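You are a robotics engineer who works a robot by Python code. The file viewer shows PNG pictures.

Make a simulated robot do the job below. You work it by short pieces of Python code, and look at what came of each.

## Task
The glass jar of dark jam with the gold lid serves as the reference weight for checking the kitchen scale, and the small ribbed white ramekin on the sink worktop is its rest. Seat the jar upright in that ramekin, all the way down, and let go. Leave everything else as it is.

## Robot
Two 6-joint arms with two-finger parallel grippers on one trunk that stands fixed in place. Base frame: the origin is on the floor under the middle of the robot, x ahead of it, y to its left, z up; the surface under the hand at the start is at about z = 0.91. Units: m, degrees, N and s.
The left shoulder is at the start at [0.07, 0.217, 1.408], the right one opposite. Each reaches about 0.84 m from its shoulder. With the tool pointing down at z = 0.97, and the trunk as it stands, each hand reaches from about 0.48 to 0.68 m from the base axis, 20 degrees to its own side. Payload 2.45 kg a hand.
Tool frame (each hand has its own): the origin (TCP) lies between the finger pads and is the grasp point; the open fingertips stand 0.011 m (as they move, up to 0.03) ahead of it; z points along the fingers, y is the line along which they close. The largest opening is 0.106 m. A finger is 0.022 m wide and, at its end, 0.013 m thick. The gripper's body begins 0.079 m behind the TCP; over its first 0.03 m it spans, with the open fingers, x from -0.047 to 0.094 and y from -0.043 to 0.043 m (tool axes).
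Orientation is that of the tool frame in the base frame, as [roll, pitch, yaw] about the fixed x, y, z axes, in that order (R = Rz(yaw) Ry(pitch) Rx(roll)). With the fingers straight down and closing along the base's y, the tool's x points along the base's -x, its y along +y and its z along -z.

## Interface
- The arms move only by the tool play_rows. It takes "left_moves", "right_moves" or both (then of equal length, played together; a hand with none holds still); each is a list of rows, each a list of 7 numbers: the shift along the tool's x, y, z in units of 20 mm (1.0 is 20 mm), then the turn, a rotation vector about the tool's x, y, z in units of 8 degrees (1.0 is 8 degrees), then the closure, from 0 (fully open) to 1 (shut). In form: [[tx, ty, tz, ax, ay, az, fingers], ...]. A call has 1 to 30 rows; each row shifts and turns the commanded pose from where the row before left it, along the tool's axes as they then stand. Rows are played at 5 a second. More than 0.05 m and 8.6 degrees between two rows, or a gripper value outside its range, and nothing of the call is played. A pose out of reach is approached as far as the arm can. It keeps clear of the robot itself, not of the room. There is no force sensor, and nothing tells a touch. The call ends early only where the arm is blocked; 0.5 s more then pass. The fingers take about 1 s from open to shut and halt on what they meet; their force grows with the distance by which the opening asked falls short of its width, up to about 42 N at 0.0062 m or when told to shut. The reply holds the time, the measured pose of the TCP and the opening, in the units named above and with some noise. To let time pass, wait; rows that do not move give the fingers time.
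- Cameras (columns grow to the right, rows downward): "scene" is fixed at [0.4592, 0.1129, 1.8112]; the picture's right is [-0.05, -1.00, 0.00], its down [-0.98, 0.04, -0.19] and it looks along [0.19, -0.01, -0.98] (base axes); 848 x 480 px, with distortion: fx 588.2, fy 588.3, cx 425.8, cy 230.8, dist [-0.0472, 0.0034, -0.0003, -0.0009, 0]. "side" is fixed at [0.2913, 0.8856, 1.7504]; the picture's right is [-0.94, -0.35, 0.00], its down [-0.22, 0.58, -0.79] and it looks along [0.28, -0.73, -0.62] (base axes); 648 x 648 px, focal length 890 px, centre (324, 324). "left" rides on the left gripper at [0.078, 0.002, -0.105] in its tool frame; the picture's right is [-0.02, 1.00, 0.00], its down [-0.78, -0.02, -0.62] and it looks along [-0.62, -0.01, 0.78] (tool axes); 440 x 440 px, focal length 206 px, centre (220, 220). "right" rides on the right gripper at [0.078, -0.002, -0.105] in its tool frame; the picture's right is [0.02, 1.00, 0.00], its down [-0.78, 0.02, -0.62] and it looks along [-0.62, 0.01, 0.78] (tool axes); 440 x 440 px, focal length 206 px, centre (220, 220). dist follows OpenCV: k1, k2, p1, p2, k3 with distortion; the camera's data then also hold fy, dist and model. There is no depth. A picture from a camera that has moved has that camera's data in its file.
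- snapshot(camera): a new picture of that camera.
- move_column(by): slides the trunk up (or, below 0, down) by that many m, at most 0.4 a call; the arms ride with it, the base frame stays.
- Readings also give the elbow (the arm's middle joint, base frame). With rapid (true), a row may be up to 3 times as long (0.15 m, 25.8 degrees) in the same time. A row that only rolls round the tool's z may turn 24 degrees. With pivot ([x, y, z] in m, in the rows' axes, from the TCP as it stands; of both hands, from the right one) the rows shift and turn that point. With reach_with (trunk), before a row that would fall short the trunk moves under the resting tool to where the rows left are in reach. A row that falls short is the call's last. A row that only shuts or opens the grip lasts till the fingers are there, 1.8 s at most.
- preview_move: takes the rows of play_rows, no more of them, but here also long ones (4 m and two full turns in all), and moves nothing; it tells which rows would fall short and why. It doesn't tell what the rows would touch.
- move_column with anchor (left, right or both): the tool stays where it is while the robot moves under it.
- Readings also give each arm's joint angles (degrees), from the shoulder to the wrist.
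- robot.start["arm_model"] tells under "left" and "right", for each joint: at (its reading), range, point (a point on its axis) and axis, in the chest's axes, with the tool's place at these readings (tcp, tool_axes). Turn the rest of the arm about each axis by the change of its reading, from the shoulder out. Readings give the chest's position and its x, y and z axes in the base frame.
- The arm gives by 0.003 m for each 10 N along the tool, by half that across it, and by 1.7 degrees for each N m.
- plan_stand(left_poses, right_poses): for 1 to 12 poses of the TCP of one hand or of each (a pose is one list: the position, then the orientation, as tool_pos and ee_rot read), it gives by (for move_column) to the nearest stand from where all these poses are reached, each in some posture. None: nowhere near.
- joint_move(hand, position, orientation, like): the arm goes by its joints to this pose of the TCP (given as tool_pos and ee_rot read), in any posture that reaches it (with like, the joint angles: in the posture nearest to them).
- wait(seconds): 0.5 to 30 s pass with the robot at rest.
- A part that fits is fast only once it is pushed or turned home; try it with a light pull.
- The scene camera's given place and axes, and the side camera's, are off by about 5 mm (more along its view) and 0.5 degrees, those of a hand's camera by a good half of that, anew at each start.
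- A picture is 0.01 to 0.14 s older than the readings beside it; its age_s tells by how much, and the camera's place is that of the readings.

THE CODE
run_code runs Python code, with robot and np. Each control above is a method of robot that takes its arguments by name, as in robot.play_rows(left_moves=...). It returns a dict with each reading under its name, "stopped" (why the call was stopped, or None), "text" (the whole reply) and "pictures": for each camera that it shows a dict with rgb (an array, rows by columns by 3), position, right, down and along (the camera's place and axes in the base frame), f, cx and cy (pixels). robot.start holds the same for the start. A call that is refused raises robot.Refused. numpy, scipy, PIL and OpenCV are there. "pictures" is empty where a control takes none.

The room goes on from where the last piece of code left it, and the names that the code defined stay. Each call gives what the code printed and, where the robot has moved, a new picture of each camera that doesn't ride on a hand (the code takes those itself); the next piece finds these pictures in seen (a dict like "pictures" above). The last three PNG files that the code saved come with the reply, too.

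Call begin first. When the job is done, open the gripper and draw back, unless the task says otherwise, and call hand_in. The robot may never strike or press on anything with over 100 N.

Request:
begin()

```text
The code runs in /workdir/runs/start0.
time: 0.0
left_tool_pos: [0.6416, 0.2171, 1.1453]
left_ee_rot: [-180.0, -0.1, 180.0]
left_opening: 0.1058
left_joint angles: [54.6, 0.0, 0.0, 59.7, 0.0, -114.1, 0.0]
left_elbow: [0.3266, 0.215, 1.2594]
right_tool_pos: [0.6207, -0.0955, 1.1454]
right_ee_rot: [-180.0, -0.1, -180.0]
right_opening: 0.1059
right_joint angles: [51.8, -14.9, 0.0, 63.3, -10.2, -115.5, 7.4]
right_elbow: [0.3149, -0.1394, 1.252]
trunk travel left (down, up): [-0.88, 0.06]
chest position: [0.0054, -0.0002, 1.4082]
chest axes: [[1.0, -0.0002, -0.0042], [0.0002, 1.0, -0.0004], [0.0042, 0.0004, 1.0]]
at 0 s; pictures: scene, side
```

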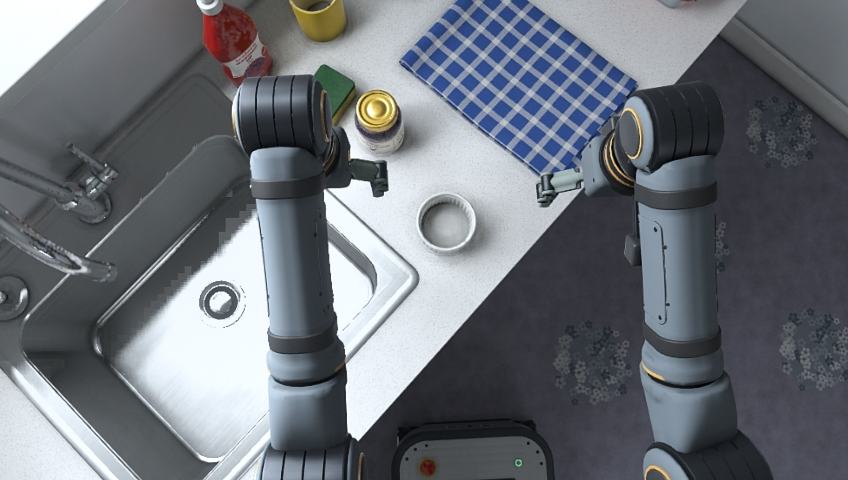

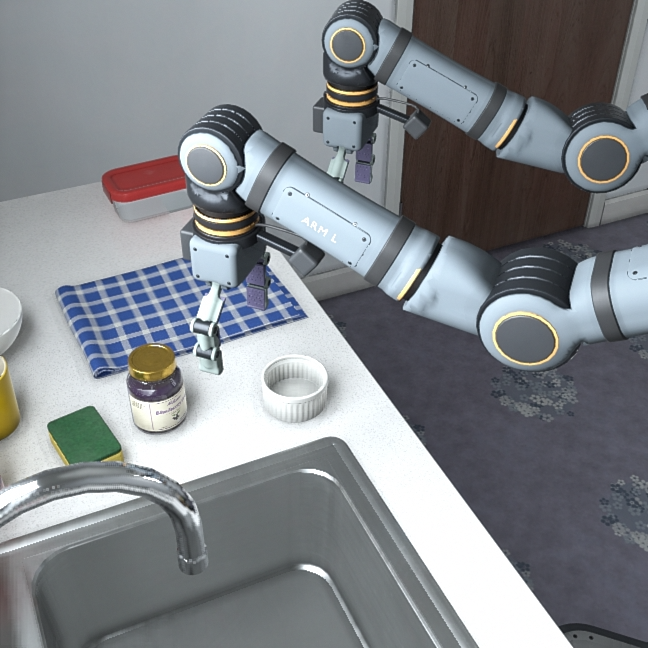

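```python
from PIL import Image
import cv2, json
print(robot.start.keys())
print(robot.start['arm_model'])
for k,v in robot.start['pictures'].items():
    print(k,{a:b for a,b in v.items() if a!='rgb'})
def save(p,name,box=None,s=1):
    im=Image.fromarray(p['rgb'])
    if box: im=im.crop(box)
    if s!=1: im=im.resize((int(im.width*s),int(im.height*s)),Image.BICUBIC)
    im.save(name)
P0=robot.start['pictures']
save(P0['scene'],'a.png',(320,70,520,270),5)
save(P0['side'],'b.png',(100,310,350,460),4)
r=robot.snapshot(camera='left')
L0=r['pictures']['left']
print({a:b for a,b in L0.items() if a!='rgb'})
save(L0,'c.png',None,2)
```

```text
dict_keys(['stopped', 'text', 'time', 'left_tool_pos', 'left_ee_rot', 'left_opening', 'left_joint angles', 'left_elbow', 'right_tool_pos', 'right_ee_rot', 'right_opening', 'right_joint angles', 'right_elbow', 'trunk travel left (down, up)', 'chest position', 'chest axes', 'pictures', 'arm_model'])
{'left': {'at': [54.64, 0.0, 0.0, 59.66, -0.01, -114.12, -0.02], 'range': [[-66.0, 170.0], [-23.0, 147.0], [0.0, 0.0], [2.0, 144.0], [-164.0, 164.0], [-115.0, 55.0], [-172.0, 172.0]], 'point': [[0.0641, 0.147, 0.0008], [0.0641, 0.2161, 0.0008], [0.1372, 0.2161, -0.0506], [0.3246, 0.2161, -0.1462], [0.4307, 0.2161, -0.1303], [0.6301, 0.2161, -0.0393], [0.6305, 0.2161, -0.0942]], 'axis': [[0.0, -1.0, -0.0004], [0.5753, -0.0004, 0.8179], [0.0, 0.0, 0.0], [0.0, -1.0, -0.0004], [-0.9097, 0.0002, -0.4152], [0.0001, -1.0, -0.0006], [-0.0072, -0.0006, 1.0]], 'slides': [False, False, False, False, False, False, False], 'tcp': [0.6317, 0.2162, -0.2562], 'tool_axes': [[-1.0, 0.0002, -0.0072], [0.0002, 1.0, 0.0006], [0.0072, 0.0006, -1.0]]}, 'right': {'at': [51.77, -14.89, 0.0, 63.27, -10.16, -115.47, 7.43], 'range': [[-66.0, 170.0], [-23.0, 147.0], [0.0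, 0.0], [2.0, 144.0], [-164.0, 164.0], [-115.0, 55.0], [-172.0, 172.0]], 'point': [[0.0641, -0.1483, 0.0007], [0.0641, -0.2173, 0.0006], [0.1321, -0.1943, -0.0525], [0.309, -0.1408, -0.153], [0.413, -0.1221, -0.1342], [0.6086, -0.0968, -0.0386], [0.609, -0.0967, -0.0936]], 'axis': [[0.0, -1.0, -0.0004], [-0.6155, 0.0003, -0.7881], [0.0, 0.0, 0.0], [0.2025, -0.9664, -0.1586], [0.8923, 0.1154, 0.4364], [0.1282, -0.9917, 0.0001], [0.0069, 0.0008, -1.0]], 'slides': [False, False, False, False, False, False, False], 'tcp': [0.6101, -0.0966, -0.2556], 'tool_axes': [[-1.0, 0.0012, -0.0069], [0.0011, 1.0, 0.0008], [0.0069, 0.0008, -1.0]]}}
scene {'position': array([0.4592, 0.1129, 1.8112]), 'right': array([-0.0458, -0.999 ,  0.    ]), 'down': array([-0.9806,  0.0449, -0.1906]), 'along': array([ 0.1904, -0.0087, -0.9817]), 'f': 588.2, 'cx': 425.8, 'cy': 230.8, 'fy': 588.3, 'dist': array([-0.0472,  0.0034, -0.0003, -0.0009,  0.    ]), 'model': 'radial', 'age_s': 0.029}
right {'position': array([ 0.5422, -0.0974,  1.2511]), 'right': array([-2.000e-02,  9.998e-01,  4.000e-04]), 'down': array([0.7844, 0.0154, 0.6201]), 'along': array([ 0.62  ,  0.0128, -0.7846]), 'f': 206.0, 'cx': 220.0, 'cy': 220.0, 'age_s': 0.044}
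left {'position': array([0.5636, 0.2184, 1.2507]), 'right': array([ 2.320e-02,  9.998e-01, -3.000e-04]), 'down': array([ 0.7839, -0.0179,  0.6205]), 'along': array([ 0.6204, -0.0147, -0.7842]), 'f': 206.0, 'cx': 220.0, 'cy': 220.0, 'age_s': 0.024}
side {'position': array([0.2913, 0.8856, 1.7504]), 'right': array([-0.9352, -0.354 ,  0.    ]), 'down': array([-0.2192,  0.579 , -0.7853]), 'along': array([ 0.278 , -0.7344, -0.6191]), 'f': 890.2, 'cx': 324.0, 'cy': 324.0, 'age_s': 0.037}
{'position': array([0.5636, 0.2184, 1.2507]), 'right': array([ 2.320e-02,  9.998e-01, -3.000e-04]), 'down': array([ 0.7839, -0.0179,  0.6205]), 'along': array([ 0.6204, -0.0147, -0.7842]), 'f': 206.0, 'cx': 220.0, 'cy': 220.0, 'age_s': 0.024}
at 0 s; pictures: a.png, b.png, c.png
```

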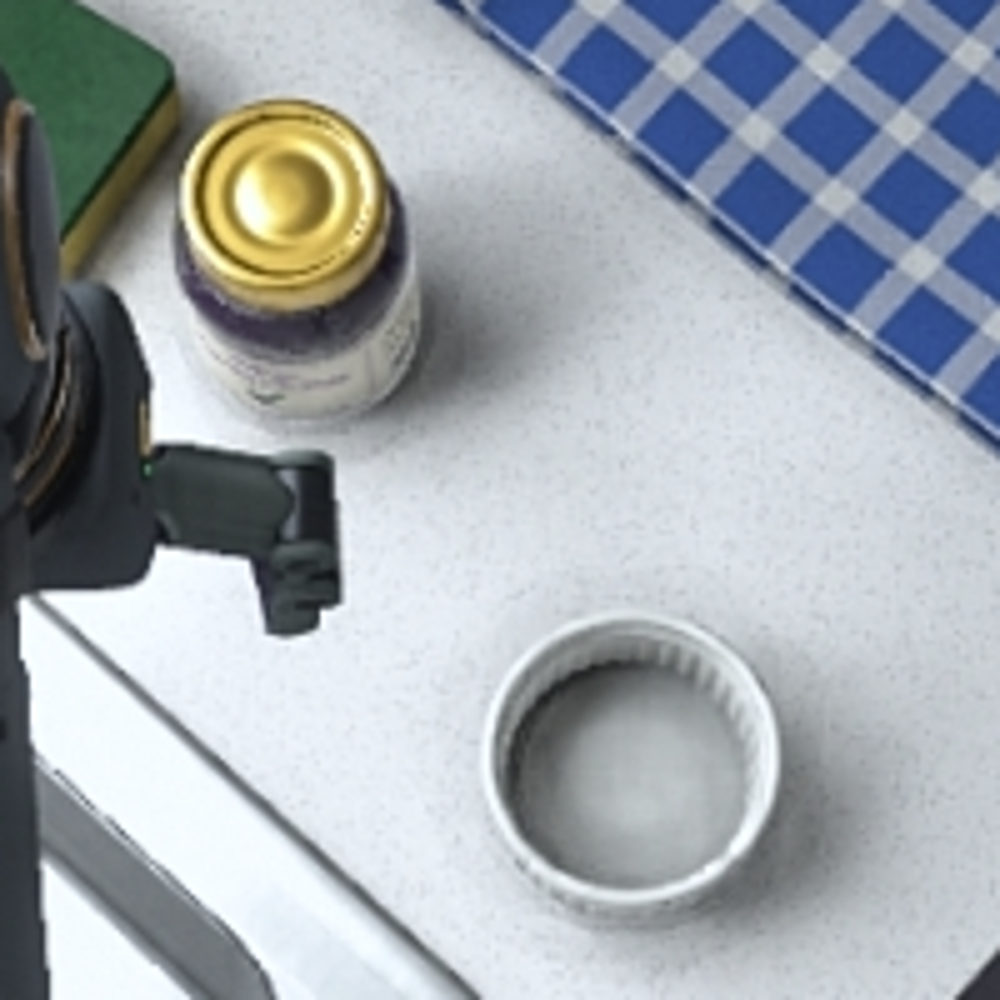

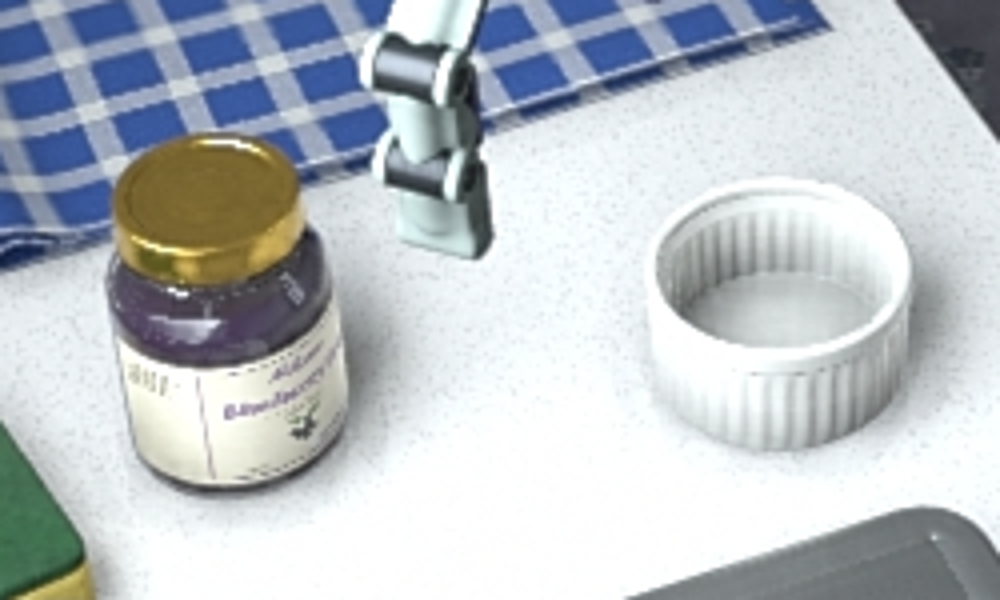

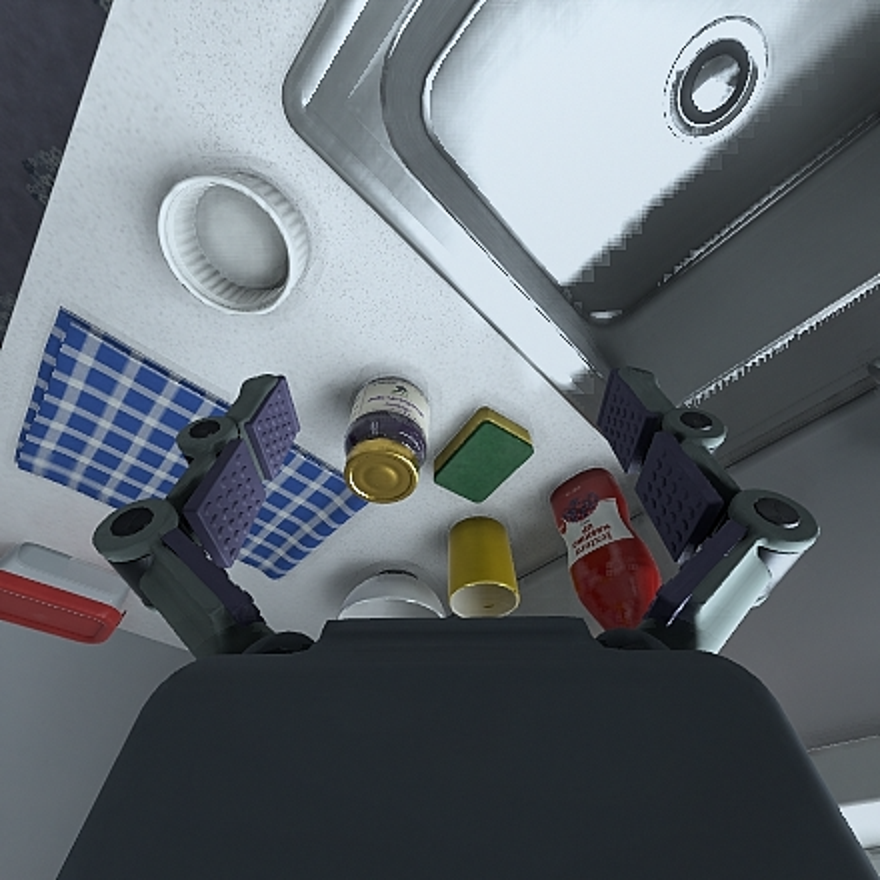

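```python
from scipy.spatial.transform import Rotation as Rot
from scipy.optimize import least_squares
def ray(p,u,v):
    fy=p.get('fy',p['f'])
    if 'dist' in p:
        K=np.array([[p['f'],0,p['cx']],[0,fy,p['cy']],[0,0,1.]])
        x,y=cv2.undistortPoints(np.array([[[u,v]]],float),K,np.array(p['dist'],float))[0,0]
    else:
        x=(u-p['cx'])/p['f']; y=(v-p['cy'])/fy
    d=x*np.array(p['right'])+y*np.array(p['down'])+np.array(p['along'])
    return np.array(p['position']),d/np.linalg.norm(d)
def proj(p,X):
    X=np.atleast_2d(X)-np.array(p['position'])
    z=X@np.array(p['along']); x=X@np.array(p['right'])/z; y=X@np.array(p['down'])/z
    if 'dist' in p:
        k1,k2,p1,p2,k3=p['dist']; r2=x*x+y*y; f=1+k1*r2+k2*r2**2+k3*r2**3
        x,y=x*f+2*p1*x*y+p2*(r2+2*x*x), y*f+p1*(r2+2*y*y)+2*p2*x*y
    return np.stack([x*p['f']+p['cx'],y*p.get('fy',p['f'])+p['cy']],1)
def tri(rays):
    A=np.zeros((3,3));b=np.zeros(3)
    for o,d in rays:
        M=np.eye(3)-np.outer(d,d);A+=M;b+=M@o
    X=np.linalg.solve(A,b)
    return X,[np.linalg.norm(np.cross(X-o,d)) for o,d in rays]
def atz(p,u,v,z):
    o,d=ray(p,u,v);return o+d*(z-o[2])/d[2]
sc,sd=P0['scene'],P0['side']
print('lid',tri([ray(sc,320+283/5,70+193/5),ray(sd,100+208/4,310+191/4),ray(L0,381/2,475/2)]))
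print('rim',tri([ray(sc,320+632/5,70+758/5),ray(sd,100+780/4,310+270/4),ray(L0,228/2,245/2)]))
save(P0['right'],'c.png',None,2)
```

```text
lid (array([0.79167048, 0.16634279, 1.01898167]), [np.float64(0.0028741496325230286), np.float64(0.006534293392337042), np.float64(0.008397345394967464)])
rim (array([0.63365958, 0.07688684, 0.96520409]), [np.float64(0.0030458016722106377), np.float64(0.005144919446830451), np.float64(0.007453395712176128)])
at 0 s; pictures: c.png
```

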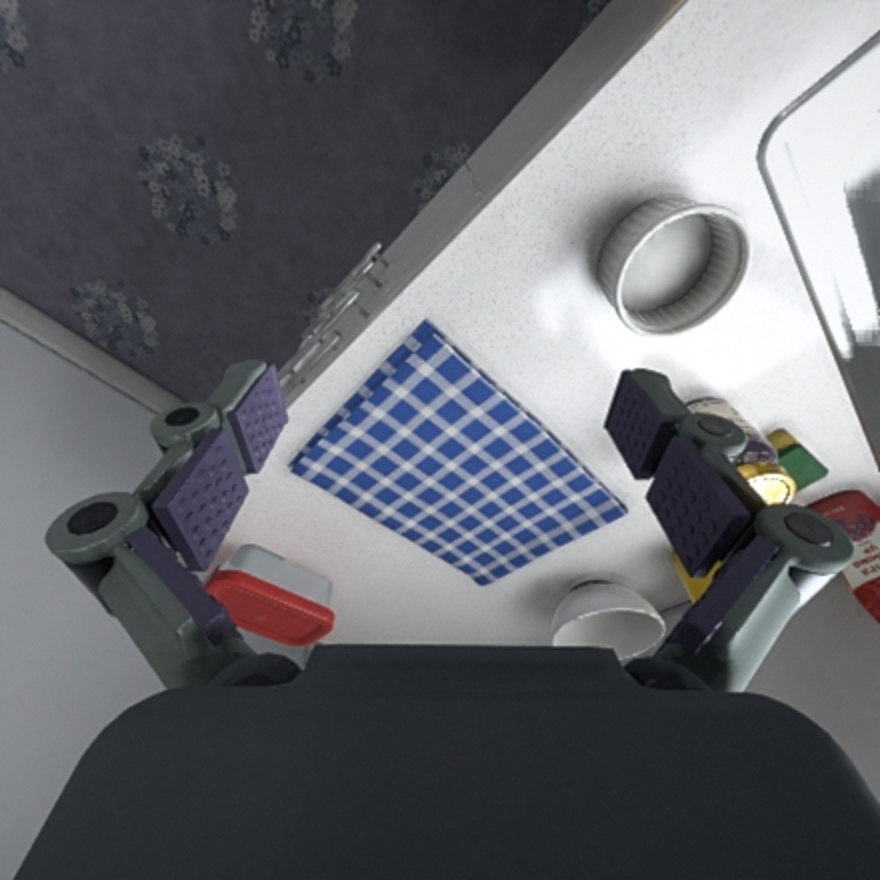

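```python
state={}
def upd(r):
    for k,v in r.items():
        if k not in('pictures','text'): state[k]=v
    return r
upd(robot.start)
grip={'left':0.0,'right':0.0}
def cur(h):
    return np.array(state[h+'_tool_pos'],float),Rot.from_euler('xyz',state[h+'_ee_rot'],degrees=True)
Rdown=Rot.from_euler('xyz',[180,0,180],degrees=True)
def ori(tilt,yaw=0,roll=0):
    return Rot.from_euler('z',yaw,degrees=True)*Rot.from_euler('y',-tilt,degrees=True)*Rdown*Rot.from_euler('z',roll,degrees=True)
def mkrows(p0,R0,p1,R1,g,step=0.02,astep=5,n=None):
    p1=np.array(p1,float)
    rv=(R0.inv()*R1).as_rotvec()
    if n is None: n=int(max(1,np.ceil(np.linalg.norm(p1-p0)/step),np.ceil(np.degrees(np.linalg.norm(rv))/astep)))
    rows=[];R=R0
    for i in range(n):
        d=R.inv().apply((p1-p0)/n)/0.02
        rows.append([*map(float,d),*map(float,np.degrees(rv/n)/8),float(g)])
        R=R*Rot.from_rotvec(rv/n)
    return rows
cmd={h:cur(h) for h in('left','right')}
def show(r,h):
    print(h,'stopped:',r['stopped'],'t',r['time'],r[h+'_tool_pos'],r[h+'_ee_rot'],'open',r[h+'_opening'],'J',r[h+'_joint angles'],'elbow',r[h+'_elbow'],'chest',r['chest position'])
def go(h,p,R=None,g=None,step=0.02,astep=5):
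    p0,R0=cmd[h]
    if R is None:R=R0
    if g is not None: grip[h]=g
    rows=mkrows(p0,R0,p,R,grip[h],step,astep)
    for i in range(0,len(rows),30):
        r=upd(robot.play_rows(**{h+'_moves':rows[i:i+30]}))
        if r['stopped']:
            print(r['text']); cmd[h]=cur(h); return r
    cmd[h]=(np.array(p,float),R)
    show(r,h); print('  err mm',np.round((cur(h)[0]-p)*1000,1),'deg',np.round(np.degrees((cur(h)[1]*R.inv()).as_rotvec()),2))
    return r
def prev(h,p,R):
    p0,R0=cmd[h]
    r=robot.preview_move(**{h+'_moves':mkrows(p0,R0,p,R,grip[h],0.03,7)})
    print(r['text'])
def pose(p,R): return [*map(float,p),*map(float,R.as_euler('xyz',degrees=True))]
views=[]
def snap(c):
    r=robot.snapshot(camera=c); p=r['pictures'][c]
    p['tool']=cur(c) if c in('left','right') else None; p['name']=c
    views.append(p); return p
for t in (35,45,55):
    print(t,robot.plan_stand(left_poses=[pose([0.792,0.166,0.98],ori(t)),pose([0.792,0.166,1.07],ori(t)),pose([0.634,0.077,1.07],ori(t)),pose([0.634,0.077,0.98],ori(t))])['text'])
prev('left',[0.66,0.12,1.10],ori(0))
```

```text
35 by: None
45 by: None
55 by: None
every row is in reach
at 0 s; pictures: scene, side
```

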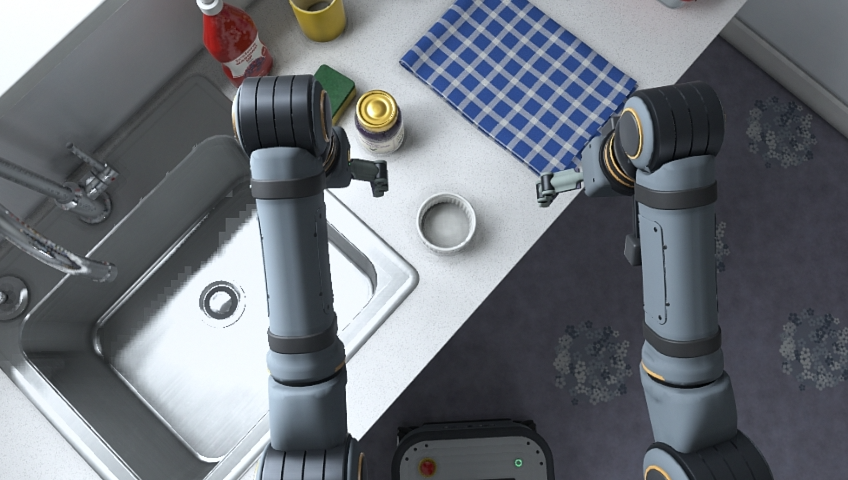

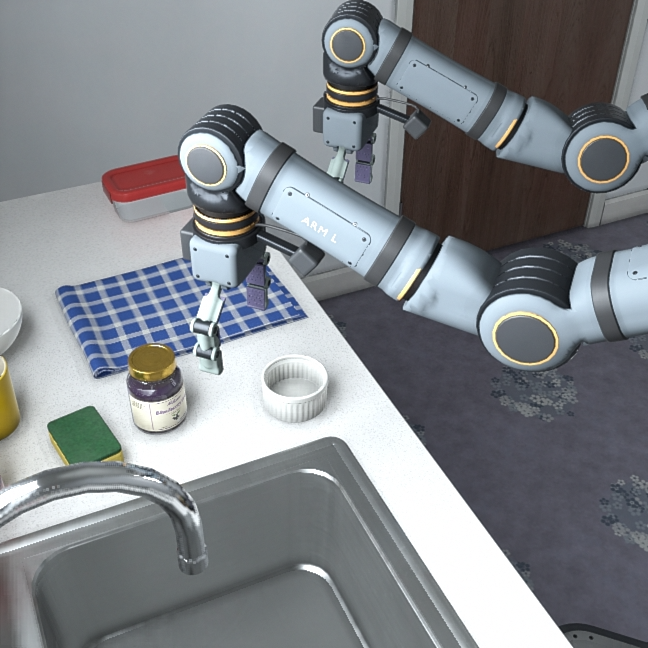

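```python
AM=robot.start['arm_model']
def fk(h,q,chest=None):
    m=AM[h]; R=np.eye(3); t=np.zeros(3); pts=[]
    for i in range(7):
        a=np.array(m['axis'][i]); p=np.array(m['point'][i]); pts.append(R@p+t)
        if np.linalg.norm(a)<0.5: continue
        Ri=Rot.from_rotvec(a/np.linalg.norm(a)*np.radians(q[i]-m['at'][i])).as_matrix()
        t=R@(p-Ri@p)+t; R=R@Ri
    C=np.array(robot.start['chest axes']).T; c=np.array(chest if chest is not None else state['chest position'])
    return C@(R@np.array(m['tcp'])+t)+c, Rot.from_matrix(C@R@np.array(m['tool_axes']).T), [C@p+c for p in pts]
idx=[0,1,3,4,5,6]
def ik(h,p,R,cz,q0=None):
    m=AM[h]; rg=np.array(m['range'])[idx]
    q0=np.array(q0 if q0 is not None else m['at'],float)
    ch=[0.0054,0,cz]
    def full(x):
        q=np.zeros(7);q[idx]=x;return q
    def f(x):
        a,b,_=fk(h,full(x),ch);return np.r_[(a-p)*1000,np.degrees((b*R.inv()).as_rotvec())*3]
    s=least_squares(f,np.clip(q0[idx],rg[:,0]+.01,rg[:,1]-.01),bounds=(rg[:,0],rg[:,1]))
    q=full(s.x);return q,np.linalg.norm(s.fun),fk(h,q,ch)[2]
print(ori(45).as_matrix().round(2))
for t in (35,45,55):
  for yaw in (0,-15,-30):
    print('tilt',t,'yaw',yaw)
    for p in ([0.792,0.166,0.98],[0.634,0.077,0.98]):
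        for cz in (1.3,1.22):
            q,e,pts=ik('left',np.array(p),ori(t,yaw),cz)
            print('   ',p,cz,q.round(0),round(e,1),pts[3].round(2))
        print('   ',robot.plan_stand(left_poses=[pose(p,ori(t,yaw))])['text'])
```

```text
[[-0.71 -0.    0.71]
 [ 0.    1.    0.  ]
 [-0.71  0.   -0.71]]
tilt 35 yaw 0
    [0.792, 0.166, 0.98] 1.3 [ 63.  -5.   0.  27.  -5. -55.   5.] 0.0 [0.35 0.19 1.19]
    [0.792, 0.166, 0.98] 1.22 [ 63.  -5.   0.  40.  -5. -68.   4.] 0.0 [0.35 0.19 1.11]
    by: None
    [0.634, 0.077, 0.98] 1.3 [ 23. -23.   0.  89. -22. -78.   0.] 6.2 [0.21 0.1  1.06]
    [0.634, 0.077, 0.98] 1.22 [ 31. -23.   0.  93. -20. -91.  -1.] 13.0 [0.24 0.1  1.  ]
    by: None
tilt 35 yaw -15
    [0.792, 0.166, 0.98] 1.3 [ 65.  -2.   0.  23.   9. -54. -17.] 0.0 [0.35 0.21 1.2 ]
    [0.792, 0.166, 0.98] 1.22 [ 64.  -2.   0.  38.   8. -68. -14.] 0.0 [0.35 0.21 1.12]
    by: None
    [0.634, 0.077, 0.98] 1.3 [ 23. -19.   0.  91. -11. -80. -14.] 0.0 [0.21 0.12 1.05]
    [0.634, 0.077, 0.98] 1.22 [ 30. -21.   0.  95. -13. -91. -14.] 0.0 [0.23 0.11 0.99]
    by: None
tilt 35 yaw -30
    [0.792, 0.166, 0.98] 1.3 [ 71.   1.   0.  11.  22. -52. -40.] 6.1 [0.36 0.22 1.23]
    [0.792, 0.166, 0.98] 1.22 [ 71.   1.   0.  25.  19. -66. -34.] 0.0 [0.36 0.22 1.15]
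    by: None
    [0.634, 0.077, 0.98] 1.3 [ 25. -13.   0.  89.   3. -83. -27.] 0.0 [0.22 0.15 1.05]
    [0.634, 0.077, 0.98] 1.22 [ 32. -15.   0.  94.   2. -95. -25.] 0.0 [0.25 0.14 0.99]
    by: -0.3
tilt 45 yaw 0
    [0.792, 0.166, 0.98] 1.3 [ 50.  -5.   0.  45.  -7. -50.   5.] 0.0 [0.32 0.19 1.13]
    [0.792, 0.166, 0.98] 1.22 [ 53.  -6.   0.  55.  -6. -63.   4.] 0.0 [0.32 0.19 1.06]
    by: -0.2
    [0.634, 0.077, 0.98] 1.3 [ 17. -23.   0.  94. -19. -66.  -3.] 13.8 [0.18 0.1  1.05]
    [0.634, 0.077, 0.98] 1.22 [ 24. -23.   0. 100. -17. -80.  -5.] 22.3 [0.21 0.1  0.98]
    by: None
tilt 45 yaw -15
    [0.792, 0.166, 0.98] 1.3 [ 51.  -1.   0.  43.  12. -51. -18.] 0.0 [0.32 0.21 1.14]
    [0.792, 0.166, 0.98] 1.22 [ 54.  -1.   0.  53.  11. -63. -15.] 0.0 [0.33 0.21 1.07]
    by: -0.2
    [0.634, 0.077, 0.98] 1.3 [ 16. -20.   0.  96.  -8. -69. -17.] 0.0 [0.18 0.12 1.04]
    [0.634, 0.077, 0.98] 1.22 [ 23. -22.   0. 102. -11. -81. -17.] 0.0 [0.2  0.1  0.98]
    by: -0.5
tilt 45 yaw -30
    [0.792, 0.166, 0.98] 1.3 [ 58.   3.   0.  31.  30. -52. -42.] 0.0 [0.34 0.23 1.17]
    [0.792, 0.166, 0.98] 1.22 [ 59.   3.   0.  44.  26. -65. -35.] 0.0 [0.34 0.23 1.09]
    by: -0.3
    [0.634, 0.077, 0.98] 1.3 [ 19. -12.   0.  94.  10. -73. -30.] 0.0 [0.19 0.16 1.03]
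    [0.634, 0.077, 0.98] 1.22 [ 25. -13.   0. 100.   8. -85. -26.] 0.0 [0.22 0.15 0.97]
    by: -0.3
tilt 55 yaw 0
    [0.792, 0.166, 0.98] 1.3 [ 42.  -6.   0.  53.  -8. -41.   5.] 0.0 [0.29 0.19 1.1 ]
    [0.792, 0.166, 0.98] 1.22 [ 45.  -6.   0.  63.  -8. -53.   3.] 0.0 [0.3  0.18 1.03]
    by: -0.3
    [0.634, 0.077, 0.98] 1.3 [ 10. -23.   0.  97. -15. -53.  -7.] 17.9 [0.15 0.1  1.04]
    [0.634, 0.077, 0.98] 1.22 [ 17. -23.   0. 104. -12. -68.  -9.] 28.4 [0.18 0.1  0.97]
    by: -0.6
tilt 55 yaw -15
    [0.792, 0.166, 0.98] 1.3 [ 44.  -0.   0.  51.  18. -42. -22.] 0.0 [0.3  0.21 1.11]
    [0.792, 0.166, 0.98] 1.22 [ 46.  -0.   0.  62.  15. -54. -17.] 0.0 [0.3  0.21 1.03]
    by: -0.3
    [0.634, 0.077, 0.98] 1.3 [ 10. -20.   0.  99.  -2. -56. -21.] 0.0 [0.15 0.12 1.03]
    [0.634, 0.077, 0.98] 1.22 [ 16. -23.   0. 106.  -6. -69. -21.] 0.4 [0.17 0.1  0.96]
    by: -0.5
tilt 55 yaw -30
    [0.792, 0.166, 0.98] 1.3 [ 50.   4.   0.  40.  40. -47. -48.] 0.0 [0.32 0.24 1.13]
    [0.792, 0.166, 0.98] 1.22 [ 51.   4.   0.  53.  34. -58. -38.] 0.0 [0.32 0.24 1.06]
    by: -0.3
    [0.634, 0.077, 0.98] 1.3 [ 14. -10.   0.  96.  18. -62. -33.] 0.0 [0.17 0.16 1.02]
    [0.634, 0.077, 0.98] 1.22 [ 19. -12.   0. 104.  15. -74. -29.] 0.0 [0.19 0.16 0.95]
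    by: 0.0
at 0 s; pictures: scene, side
```

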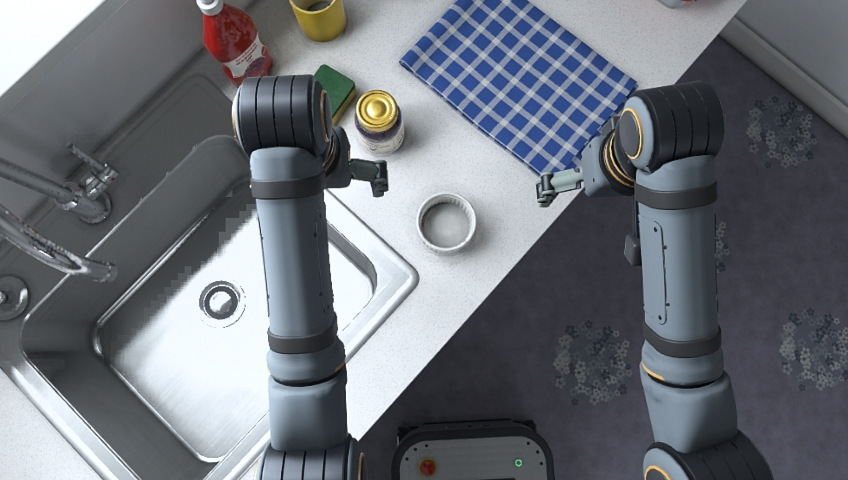

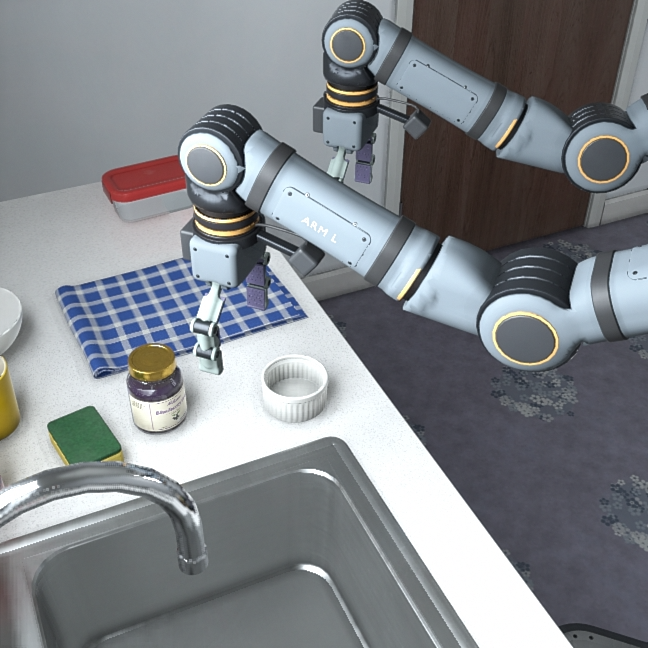

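```python
go('right',[0.62,-0.20,1.17],ori(15,20))
go('left',[0.62,0.10,1.07],ori(5,-15))
A1=snap('left'); save(A1,'a.png',None,2)
go('left',[0.70,0.15,1.09],ori(22,-10))
A2=snap('left'); save(A2,'b.png',None,2)
```

```text
right stopped: None t 2.5 [0.6167, -0.201, 1.1727] [-179.9, 14.7, -160.1] open 0.1059 J [41.5, 0.4, 0.0, 87.5, 5.8, -114.7, -17.1] elbow [0.2879, -0.2175, 1.2041] chest [0.0047, 0.0005, 1.4071]
  err mm [-3.3 -1.   2.7] deg [-0.19  0.25 -0.13]
left stopped: None t 5.5 [0.6174, 0.0988, 1.07] [179.8, 4.7, 165.0] open 0.1058 J [41.5, -14.4, 0.0, 67.0, -10.7, -104.2, -8.9] elbow [0.2842, 0.1443, 1.2094] chest [0.0044, 0.0, 1.4071]
  err mm [-2.6 -1.2  0. ] deg [0.27 0.24 0.02]
left stopped: None t 7.0 [0.6978, 0.1492, 1.0916] [180.0, 22.1, 170.0] open 0.1058 J [44.5, -6.5, 0.0, 64.5, -2.2, -86.9, -6.7] elbow [0.2962, 0.1849, 1.2124] chest [0.0046, 0.0002, 1.4071]
  err mm [-2.2 -0.8  1.6] deg [-0.02 -0.1   0.  ]
at 7 s; pictures: scene, side, a.png, b.png
```

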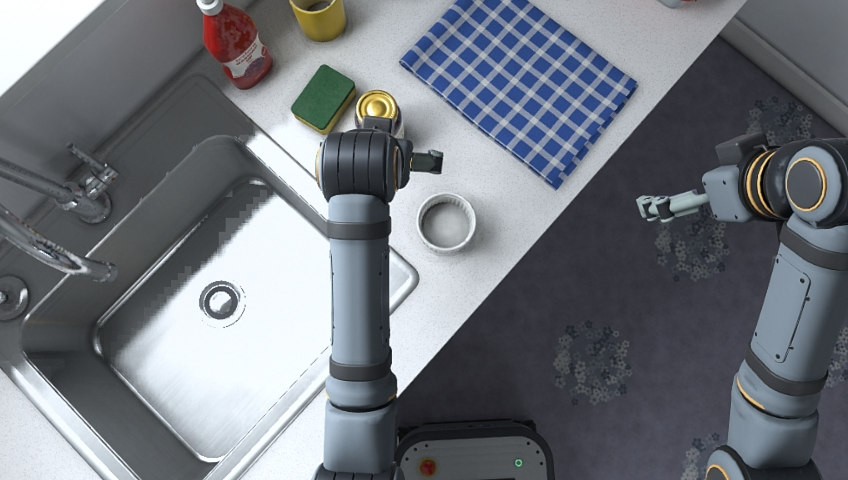

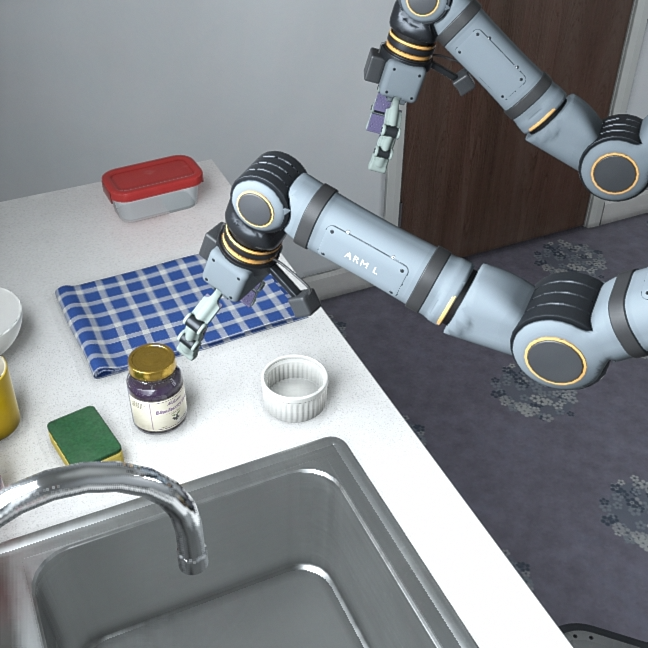

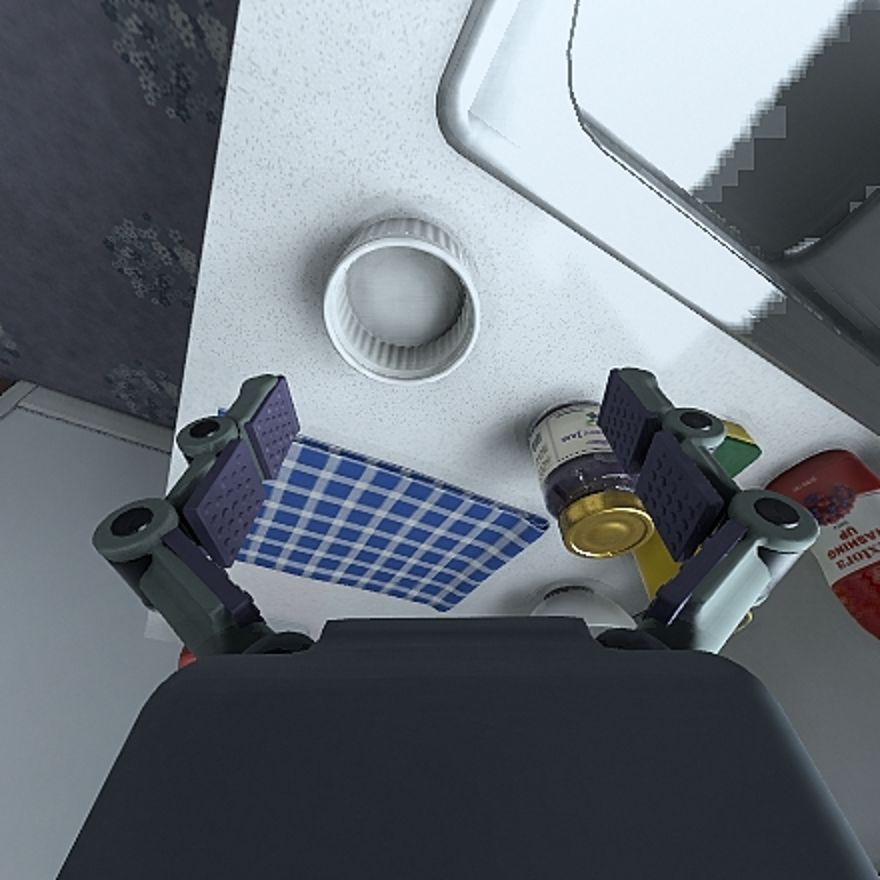

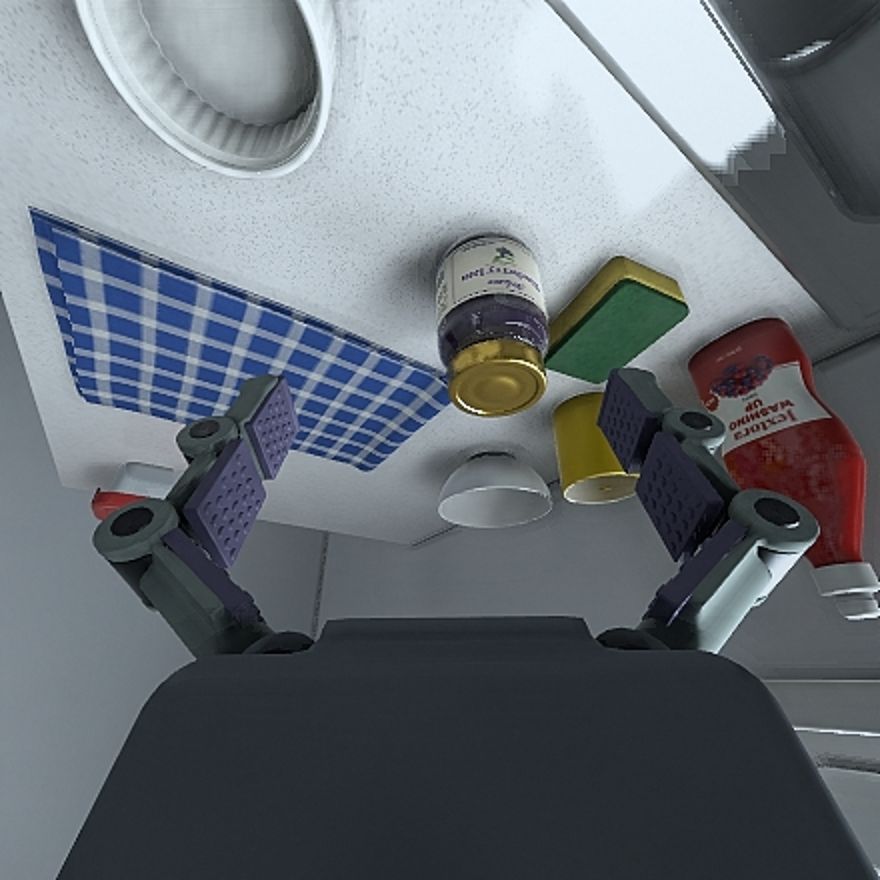

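```python
r=upd(robot.move_column(by=-0.11,anchor='left')); print(r['text'])
cmd={h:cur(h) for h in('left','right')}
go('left',[0.645,0.08,1.02],ori(15,-28))
A3=snap('left'); save(A3,'a.png',None,2)
go('left',[0.63,0.11,1.03],ori(15,-50))
A4=snap('left'); save(A4,'b.png',None,2)
```

```text
time: 9.2
left_tool_pos: [0.6975, 0.1499, 1.0924]
left_ee_rot: [179.9, 22.2, 169.9]
left_opening: 0.1058
left_joint angles: [53.2, -6.8, 0.0, 69.2, -2.1, -100.2, -6.2]
left_elbow: [0.3221, 0.1823, 1.1478]
right_tool_pos: [0.6164, -0.2006, 1.0624]
right_ee_rot: [-179.9, 14.8, -160.1]
right_opening: 0.1059
right_joint angles: [41.4, 0.4, 0.0, 87.4, 5.7, -114.5, -17.1]
right_elbow: [0.29, -0.2192, 1.0944]
trunk travel left (down, up): [-0.77, 0.17]
chest position: [0.0046, -0.0009, 1.2989]
chest axes: [[1.0, 0.0, -0.004], [0.0, 1.0, 0.0003], [0.004, -0.0003, 1.0]]
left stopped: None t 11.0 [0.6447, 0.0793, 1.0189] [-179.8, 14.8, 152.3] open 0.1058 J [44.3, -14.9, 0.0, 71.5, -5.9, -102.3, -20.6] elbow [0.2898, 0.1379, 1.1147] chest [0.0044, -0.0012, 1.299]
  err mm [-0.3 -0.7 -1.1] deg [-0.08  0.27  0.25]
left stopped: None t 12.5 [0.63, 0.1104, 1.0281] [179.9, 15.0, 130.0] open 0.1058 J [43.7, -9.1, 0.0, 75.6, 4.0, -108.5, -42.7] elbow [0.293, 0.1693, 1.11] chest [0.0044, -0.0008, 1.299]
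  err mm [ 0.   0.4 -1.9] deg [ 0.06 -0.07  0.03]
at 13 s; pictures: scene, side, a.png, b.png
```

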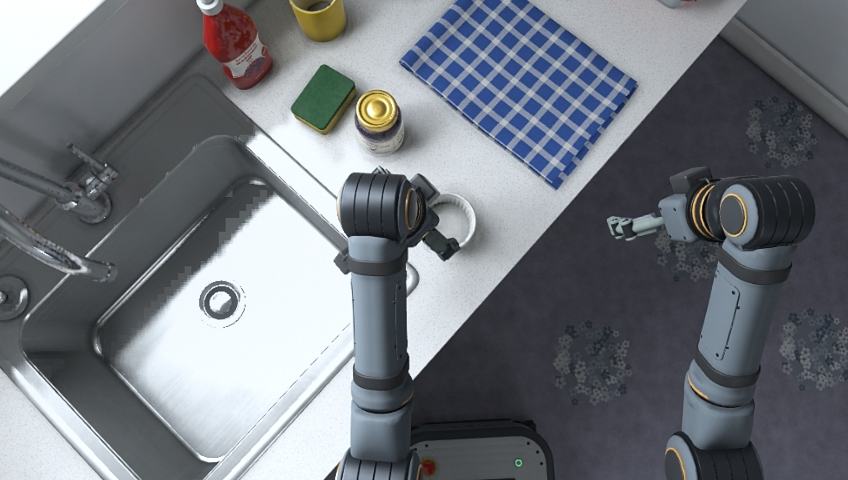

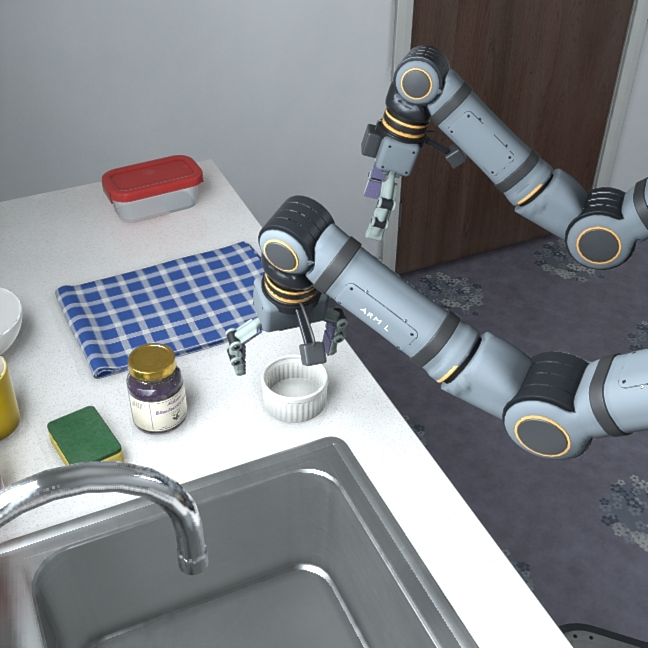

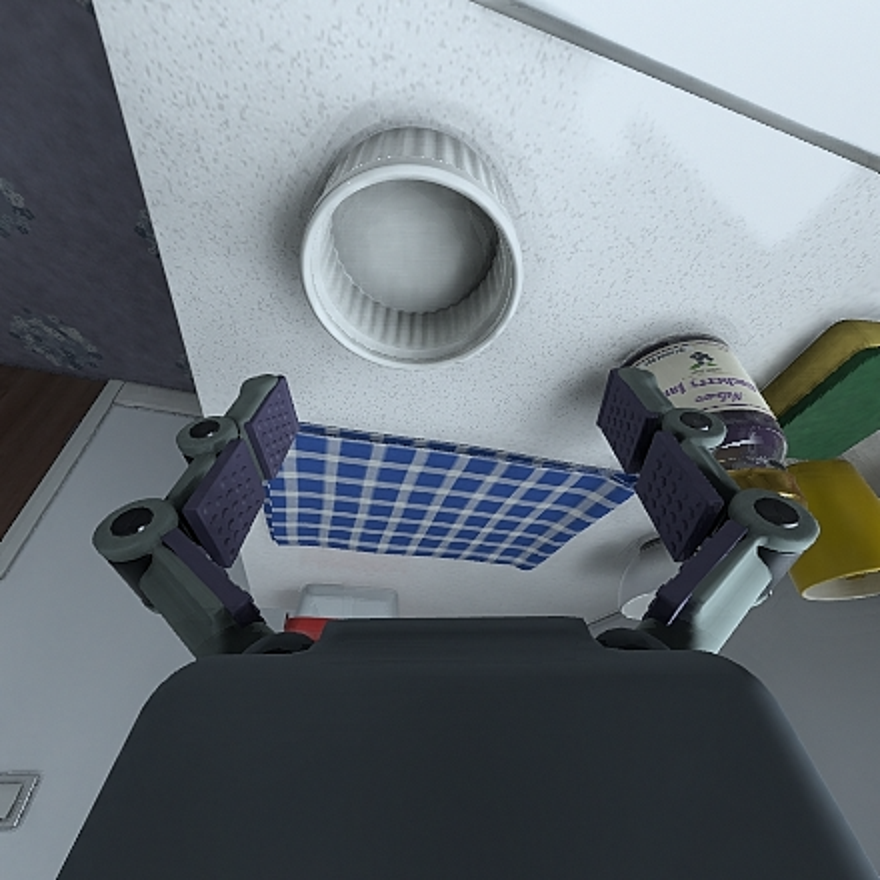

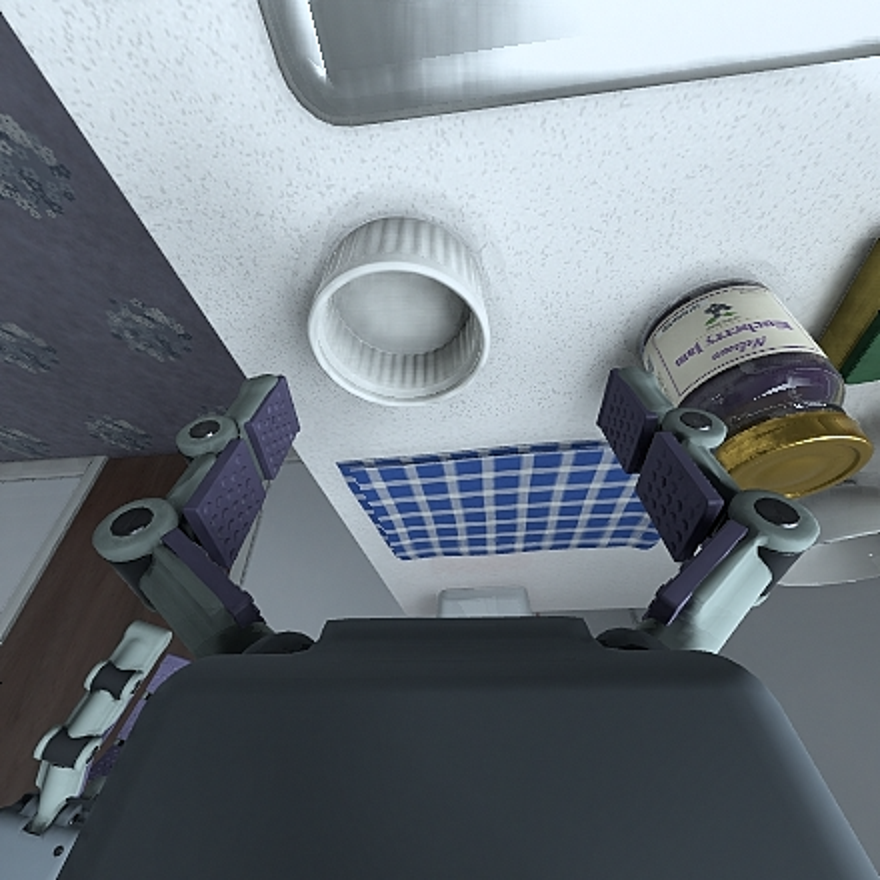

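```python
go('left',[0.63,0.08,1.04],ori(45,-30))
A5=snap('left'); save(A5,'a.png',None,2)
go('left',[0.715,0.18,1.04],ori(45,-10))
A6=snap('left'); save(A6,'b.png',None,2)
```

```text
left stopped: None t 14.5 [0.6307, 0.0825, 1.0381] [179.4, 41.2, 147.3] open 0.1058 J [25.0, -12.0, 0.0, 98.8, 8.6, -87.6, -28.5] elbow [0.2197, 0.1578, 1.051] chest [0.0048, -0.0003, 1.2997]
  err mm [ 0.7  2.5 -1.9] deg [ 2.35  3.02 -2.29]
left stopped: None t 17.0 [0.7192, 0.18, 1.0379] [177.9, 41.3, 166.3] open 0.1058 J [37.0, -1.7, 0.0, 80.3, 5.3, -76.1, -11.6] elbow [0.271, 0.2064, 1.0817] chest [0.0045, -0.0011, 1.3012]
  err mm [ 4.2  0.  -2.1] deg [ 2.26  3.31 -2.26]
at 17 s; pictures: scene, side, a.png, b.png
```

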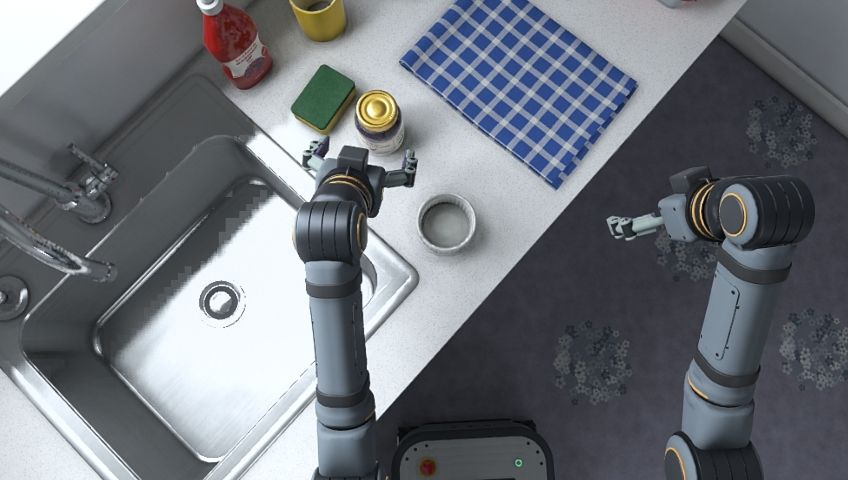

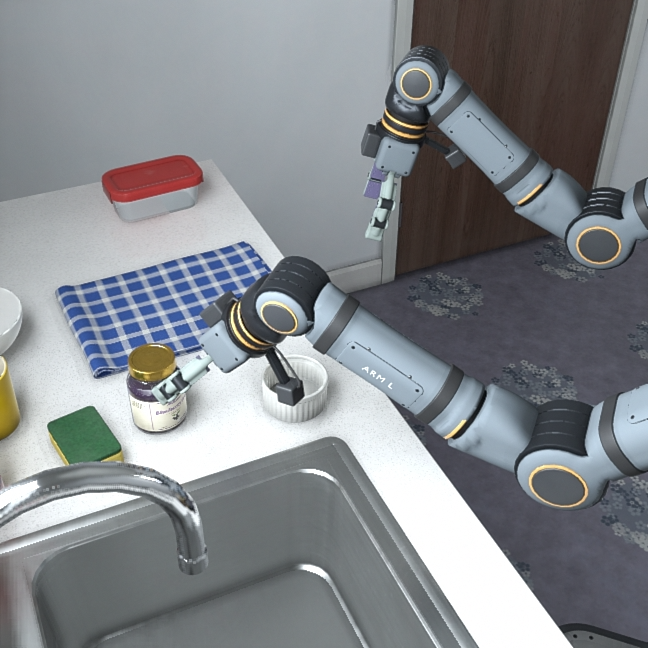

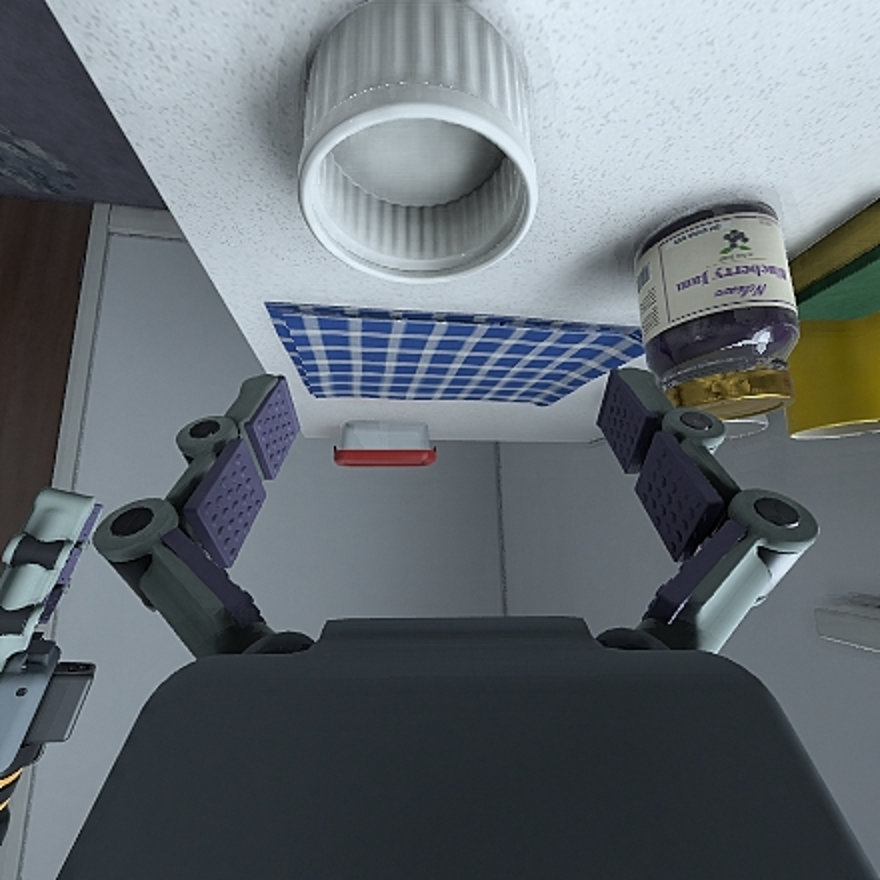

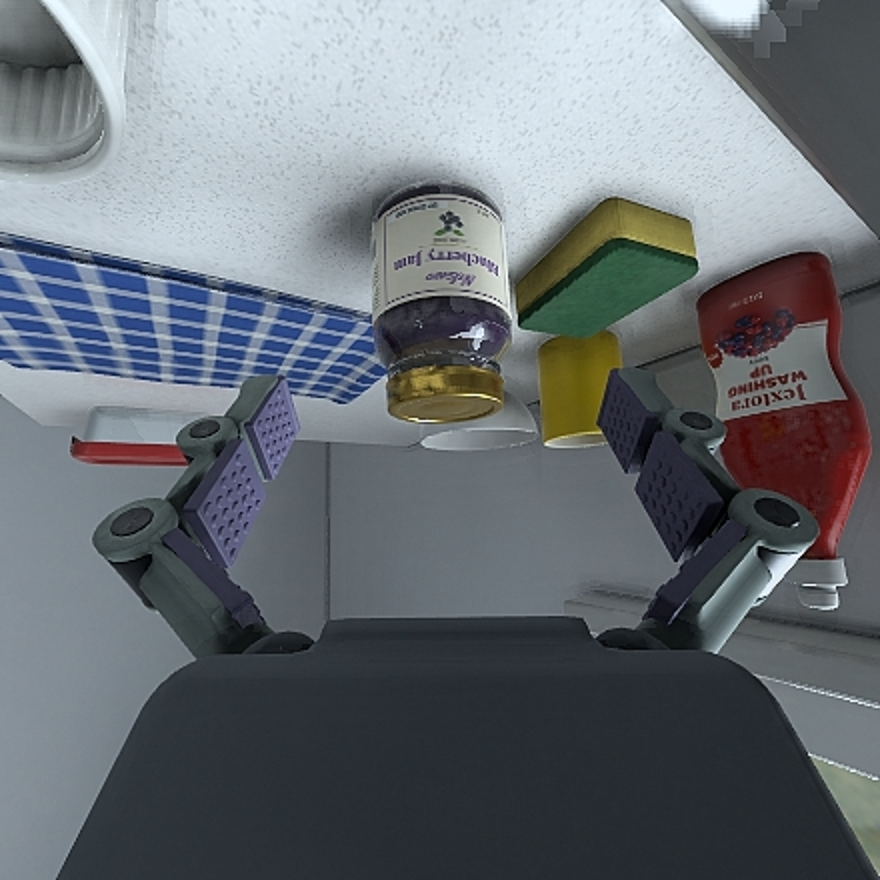

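```python
def circ(c,r,n=90,axis=None):
    t=np.linspace(0,2*np.pi,n,endpoint=False)
    P=np.stack([r*np.cos(t),r*np.sin(t),0*t],1)
    if axis is not None: P=axis.apply(P)
    return P+np.array(c)
def crop(p,box,s,curves=(),gain=None):
    im=np.array(Image.fromarray(p['rgb']).crop(box).resize(((box[2]-box[0])*s,(box[3]-box[1])*s),Image.BICUBIC))
    if gain: im=np.clip((im.astype(float)-gain[0])*255/(gain[1]-gain[0]),0,255).astype(np.uint8)
    im=np.ascontiguousarray(im)
    for uv,col in curves:
        for u,v in uv:
            cv2.circle(im,(int(round((u+.5-box[0])*s-.5)),int(round((v+.5-box[1])*s-.5))),1,col,-1)
    return im
def around(p,X,w):
    u,v=proj(p,X)[0]; u=int(u);v=int(v); return (u-w,v-w,u+w,v+w)
c0=np.array([0.634,0.077,0.963])
ims=[]
for p in (A1,A3,A4,A5):
    b=around(p,c0-[0,0,0.012],75); print(b)
    ims.append(crop(p,b,4,[(proj(p,circ(c0,0.0435)),(255,0,0))]))
Image.fromarray(np.vstack([np.hstack(ims[:2]),np.hstack(ims[2:])])).save('a.png')
r=upd(robot.wait(seconds=0.5)); print(r['text'])
```

```text
(130, 82, 280, 232)
(135, 63, 285, 213)
(126, 92, 276, 242)
(138, 24, 288, 174)
time: 17.5
left_tool_pos: [0.7194, 0.1798, 1.0377]
left_ee_rot: [177.9, 41.4, 166.3]
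left_opening: 0.1058
left_joint angles: [37.0, -1.7, 0.0, 80.2, 5.3, -76.1, -11.6]
left_elbow: [0.2727, 0.2081, 1.0818]
right_tool_pos: [0.6161, -0.2002, 1.0625]
right_ee_rot: [-179.9, 14.7, -160.1]
right_opening: 0.1059
right_joint angles: [41.4, 0.4, 0.0, 87.2, 5.7, -114.4, -17.1]
right_elbow: [0.29, -0.2192, 1.0944]
trunk travel left (down, up): [-0.77, 0.17]
chest position: [0.0045, -0.0011, 1.3012]
chest axes: [[1.0, 0.0, -0.0038], [0.0, 1.0, 0.0001], [0.0038, -0.0001, 1.0]]
at 18 s; pictures: scene, side, a.png
```

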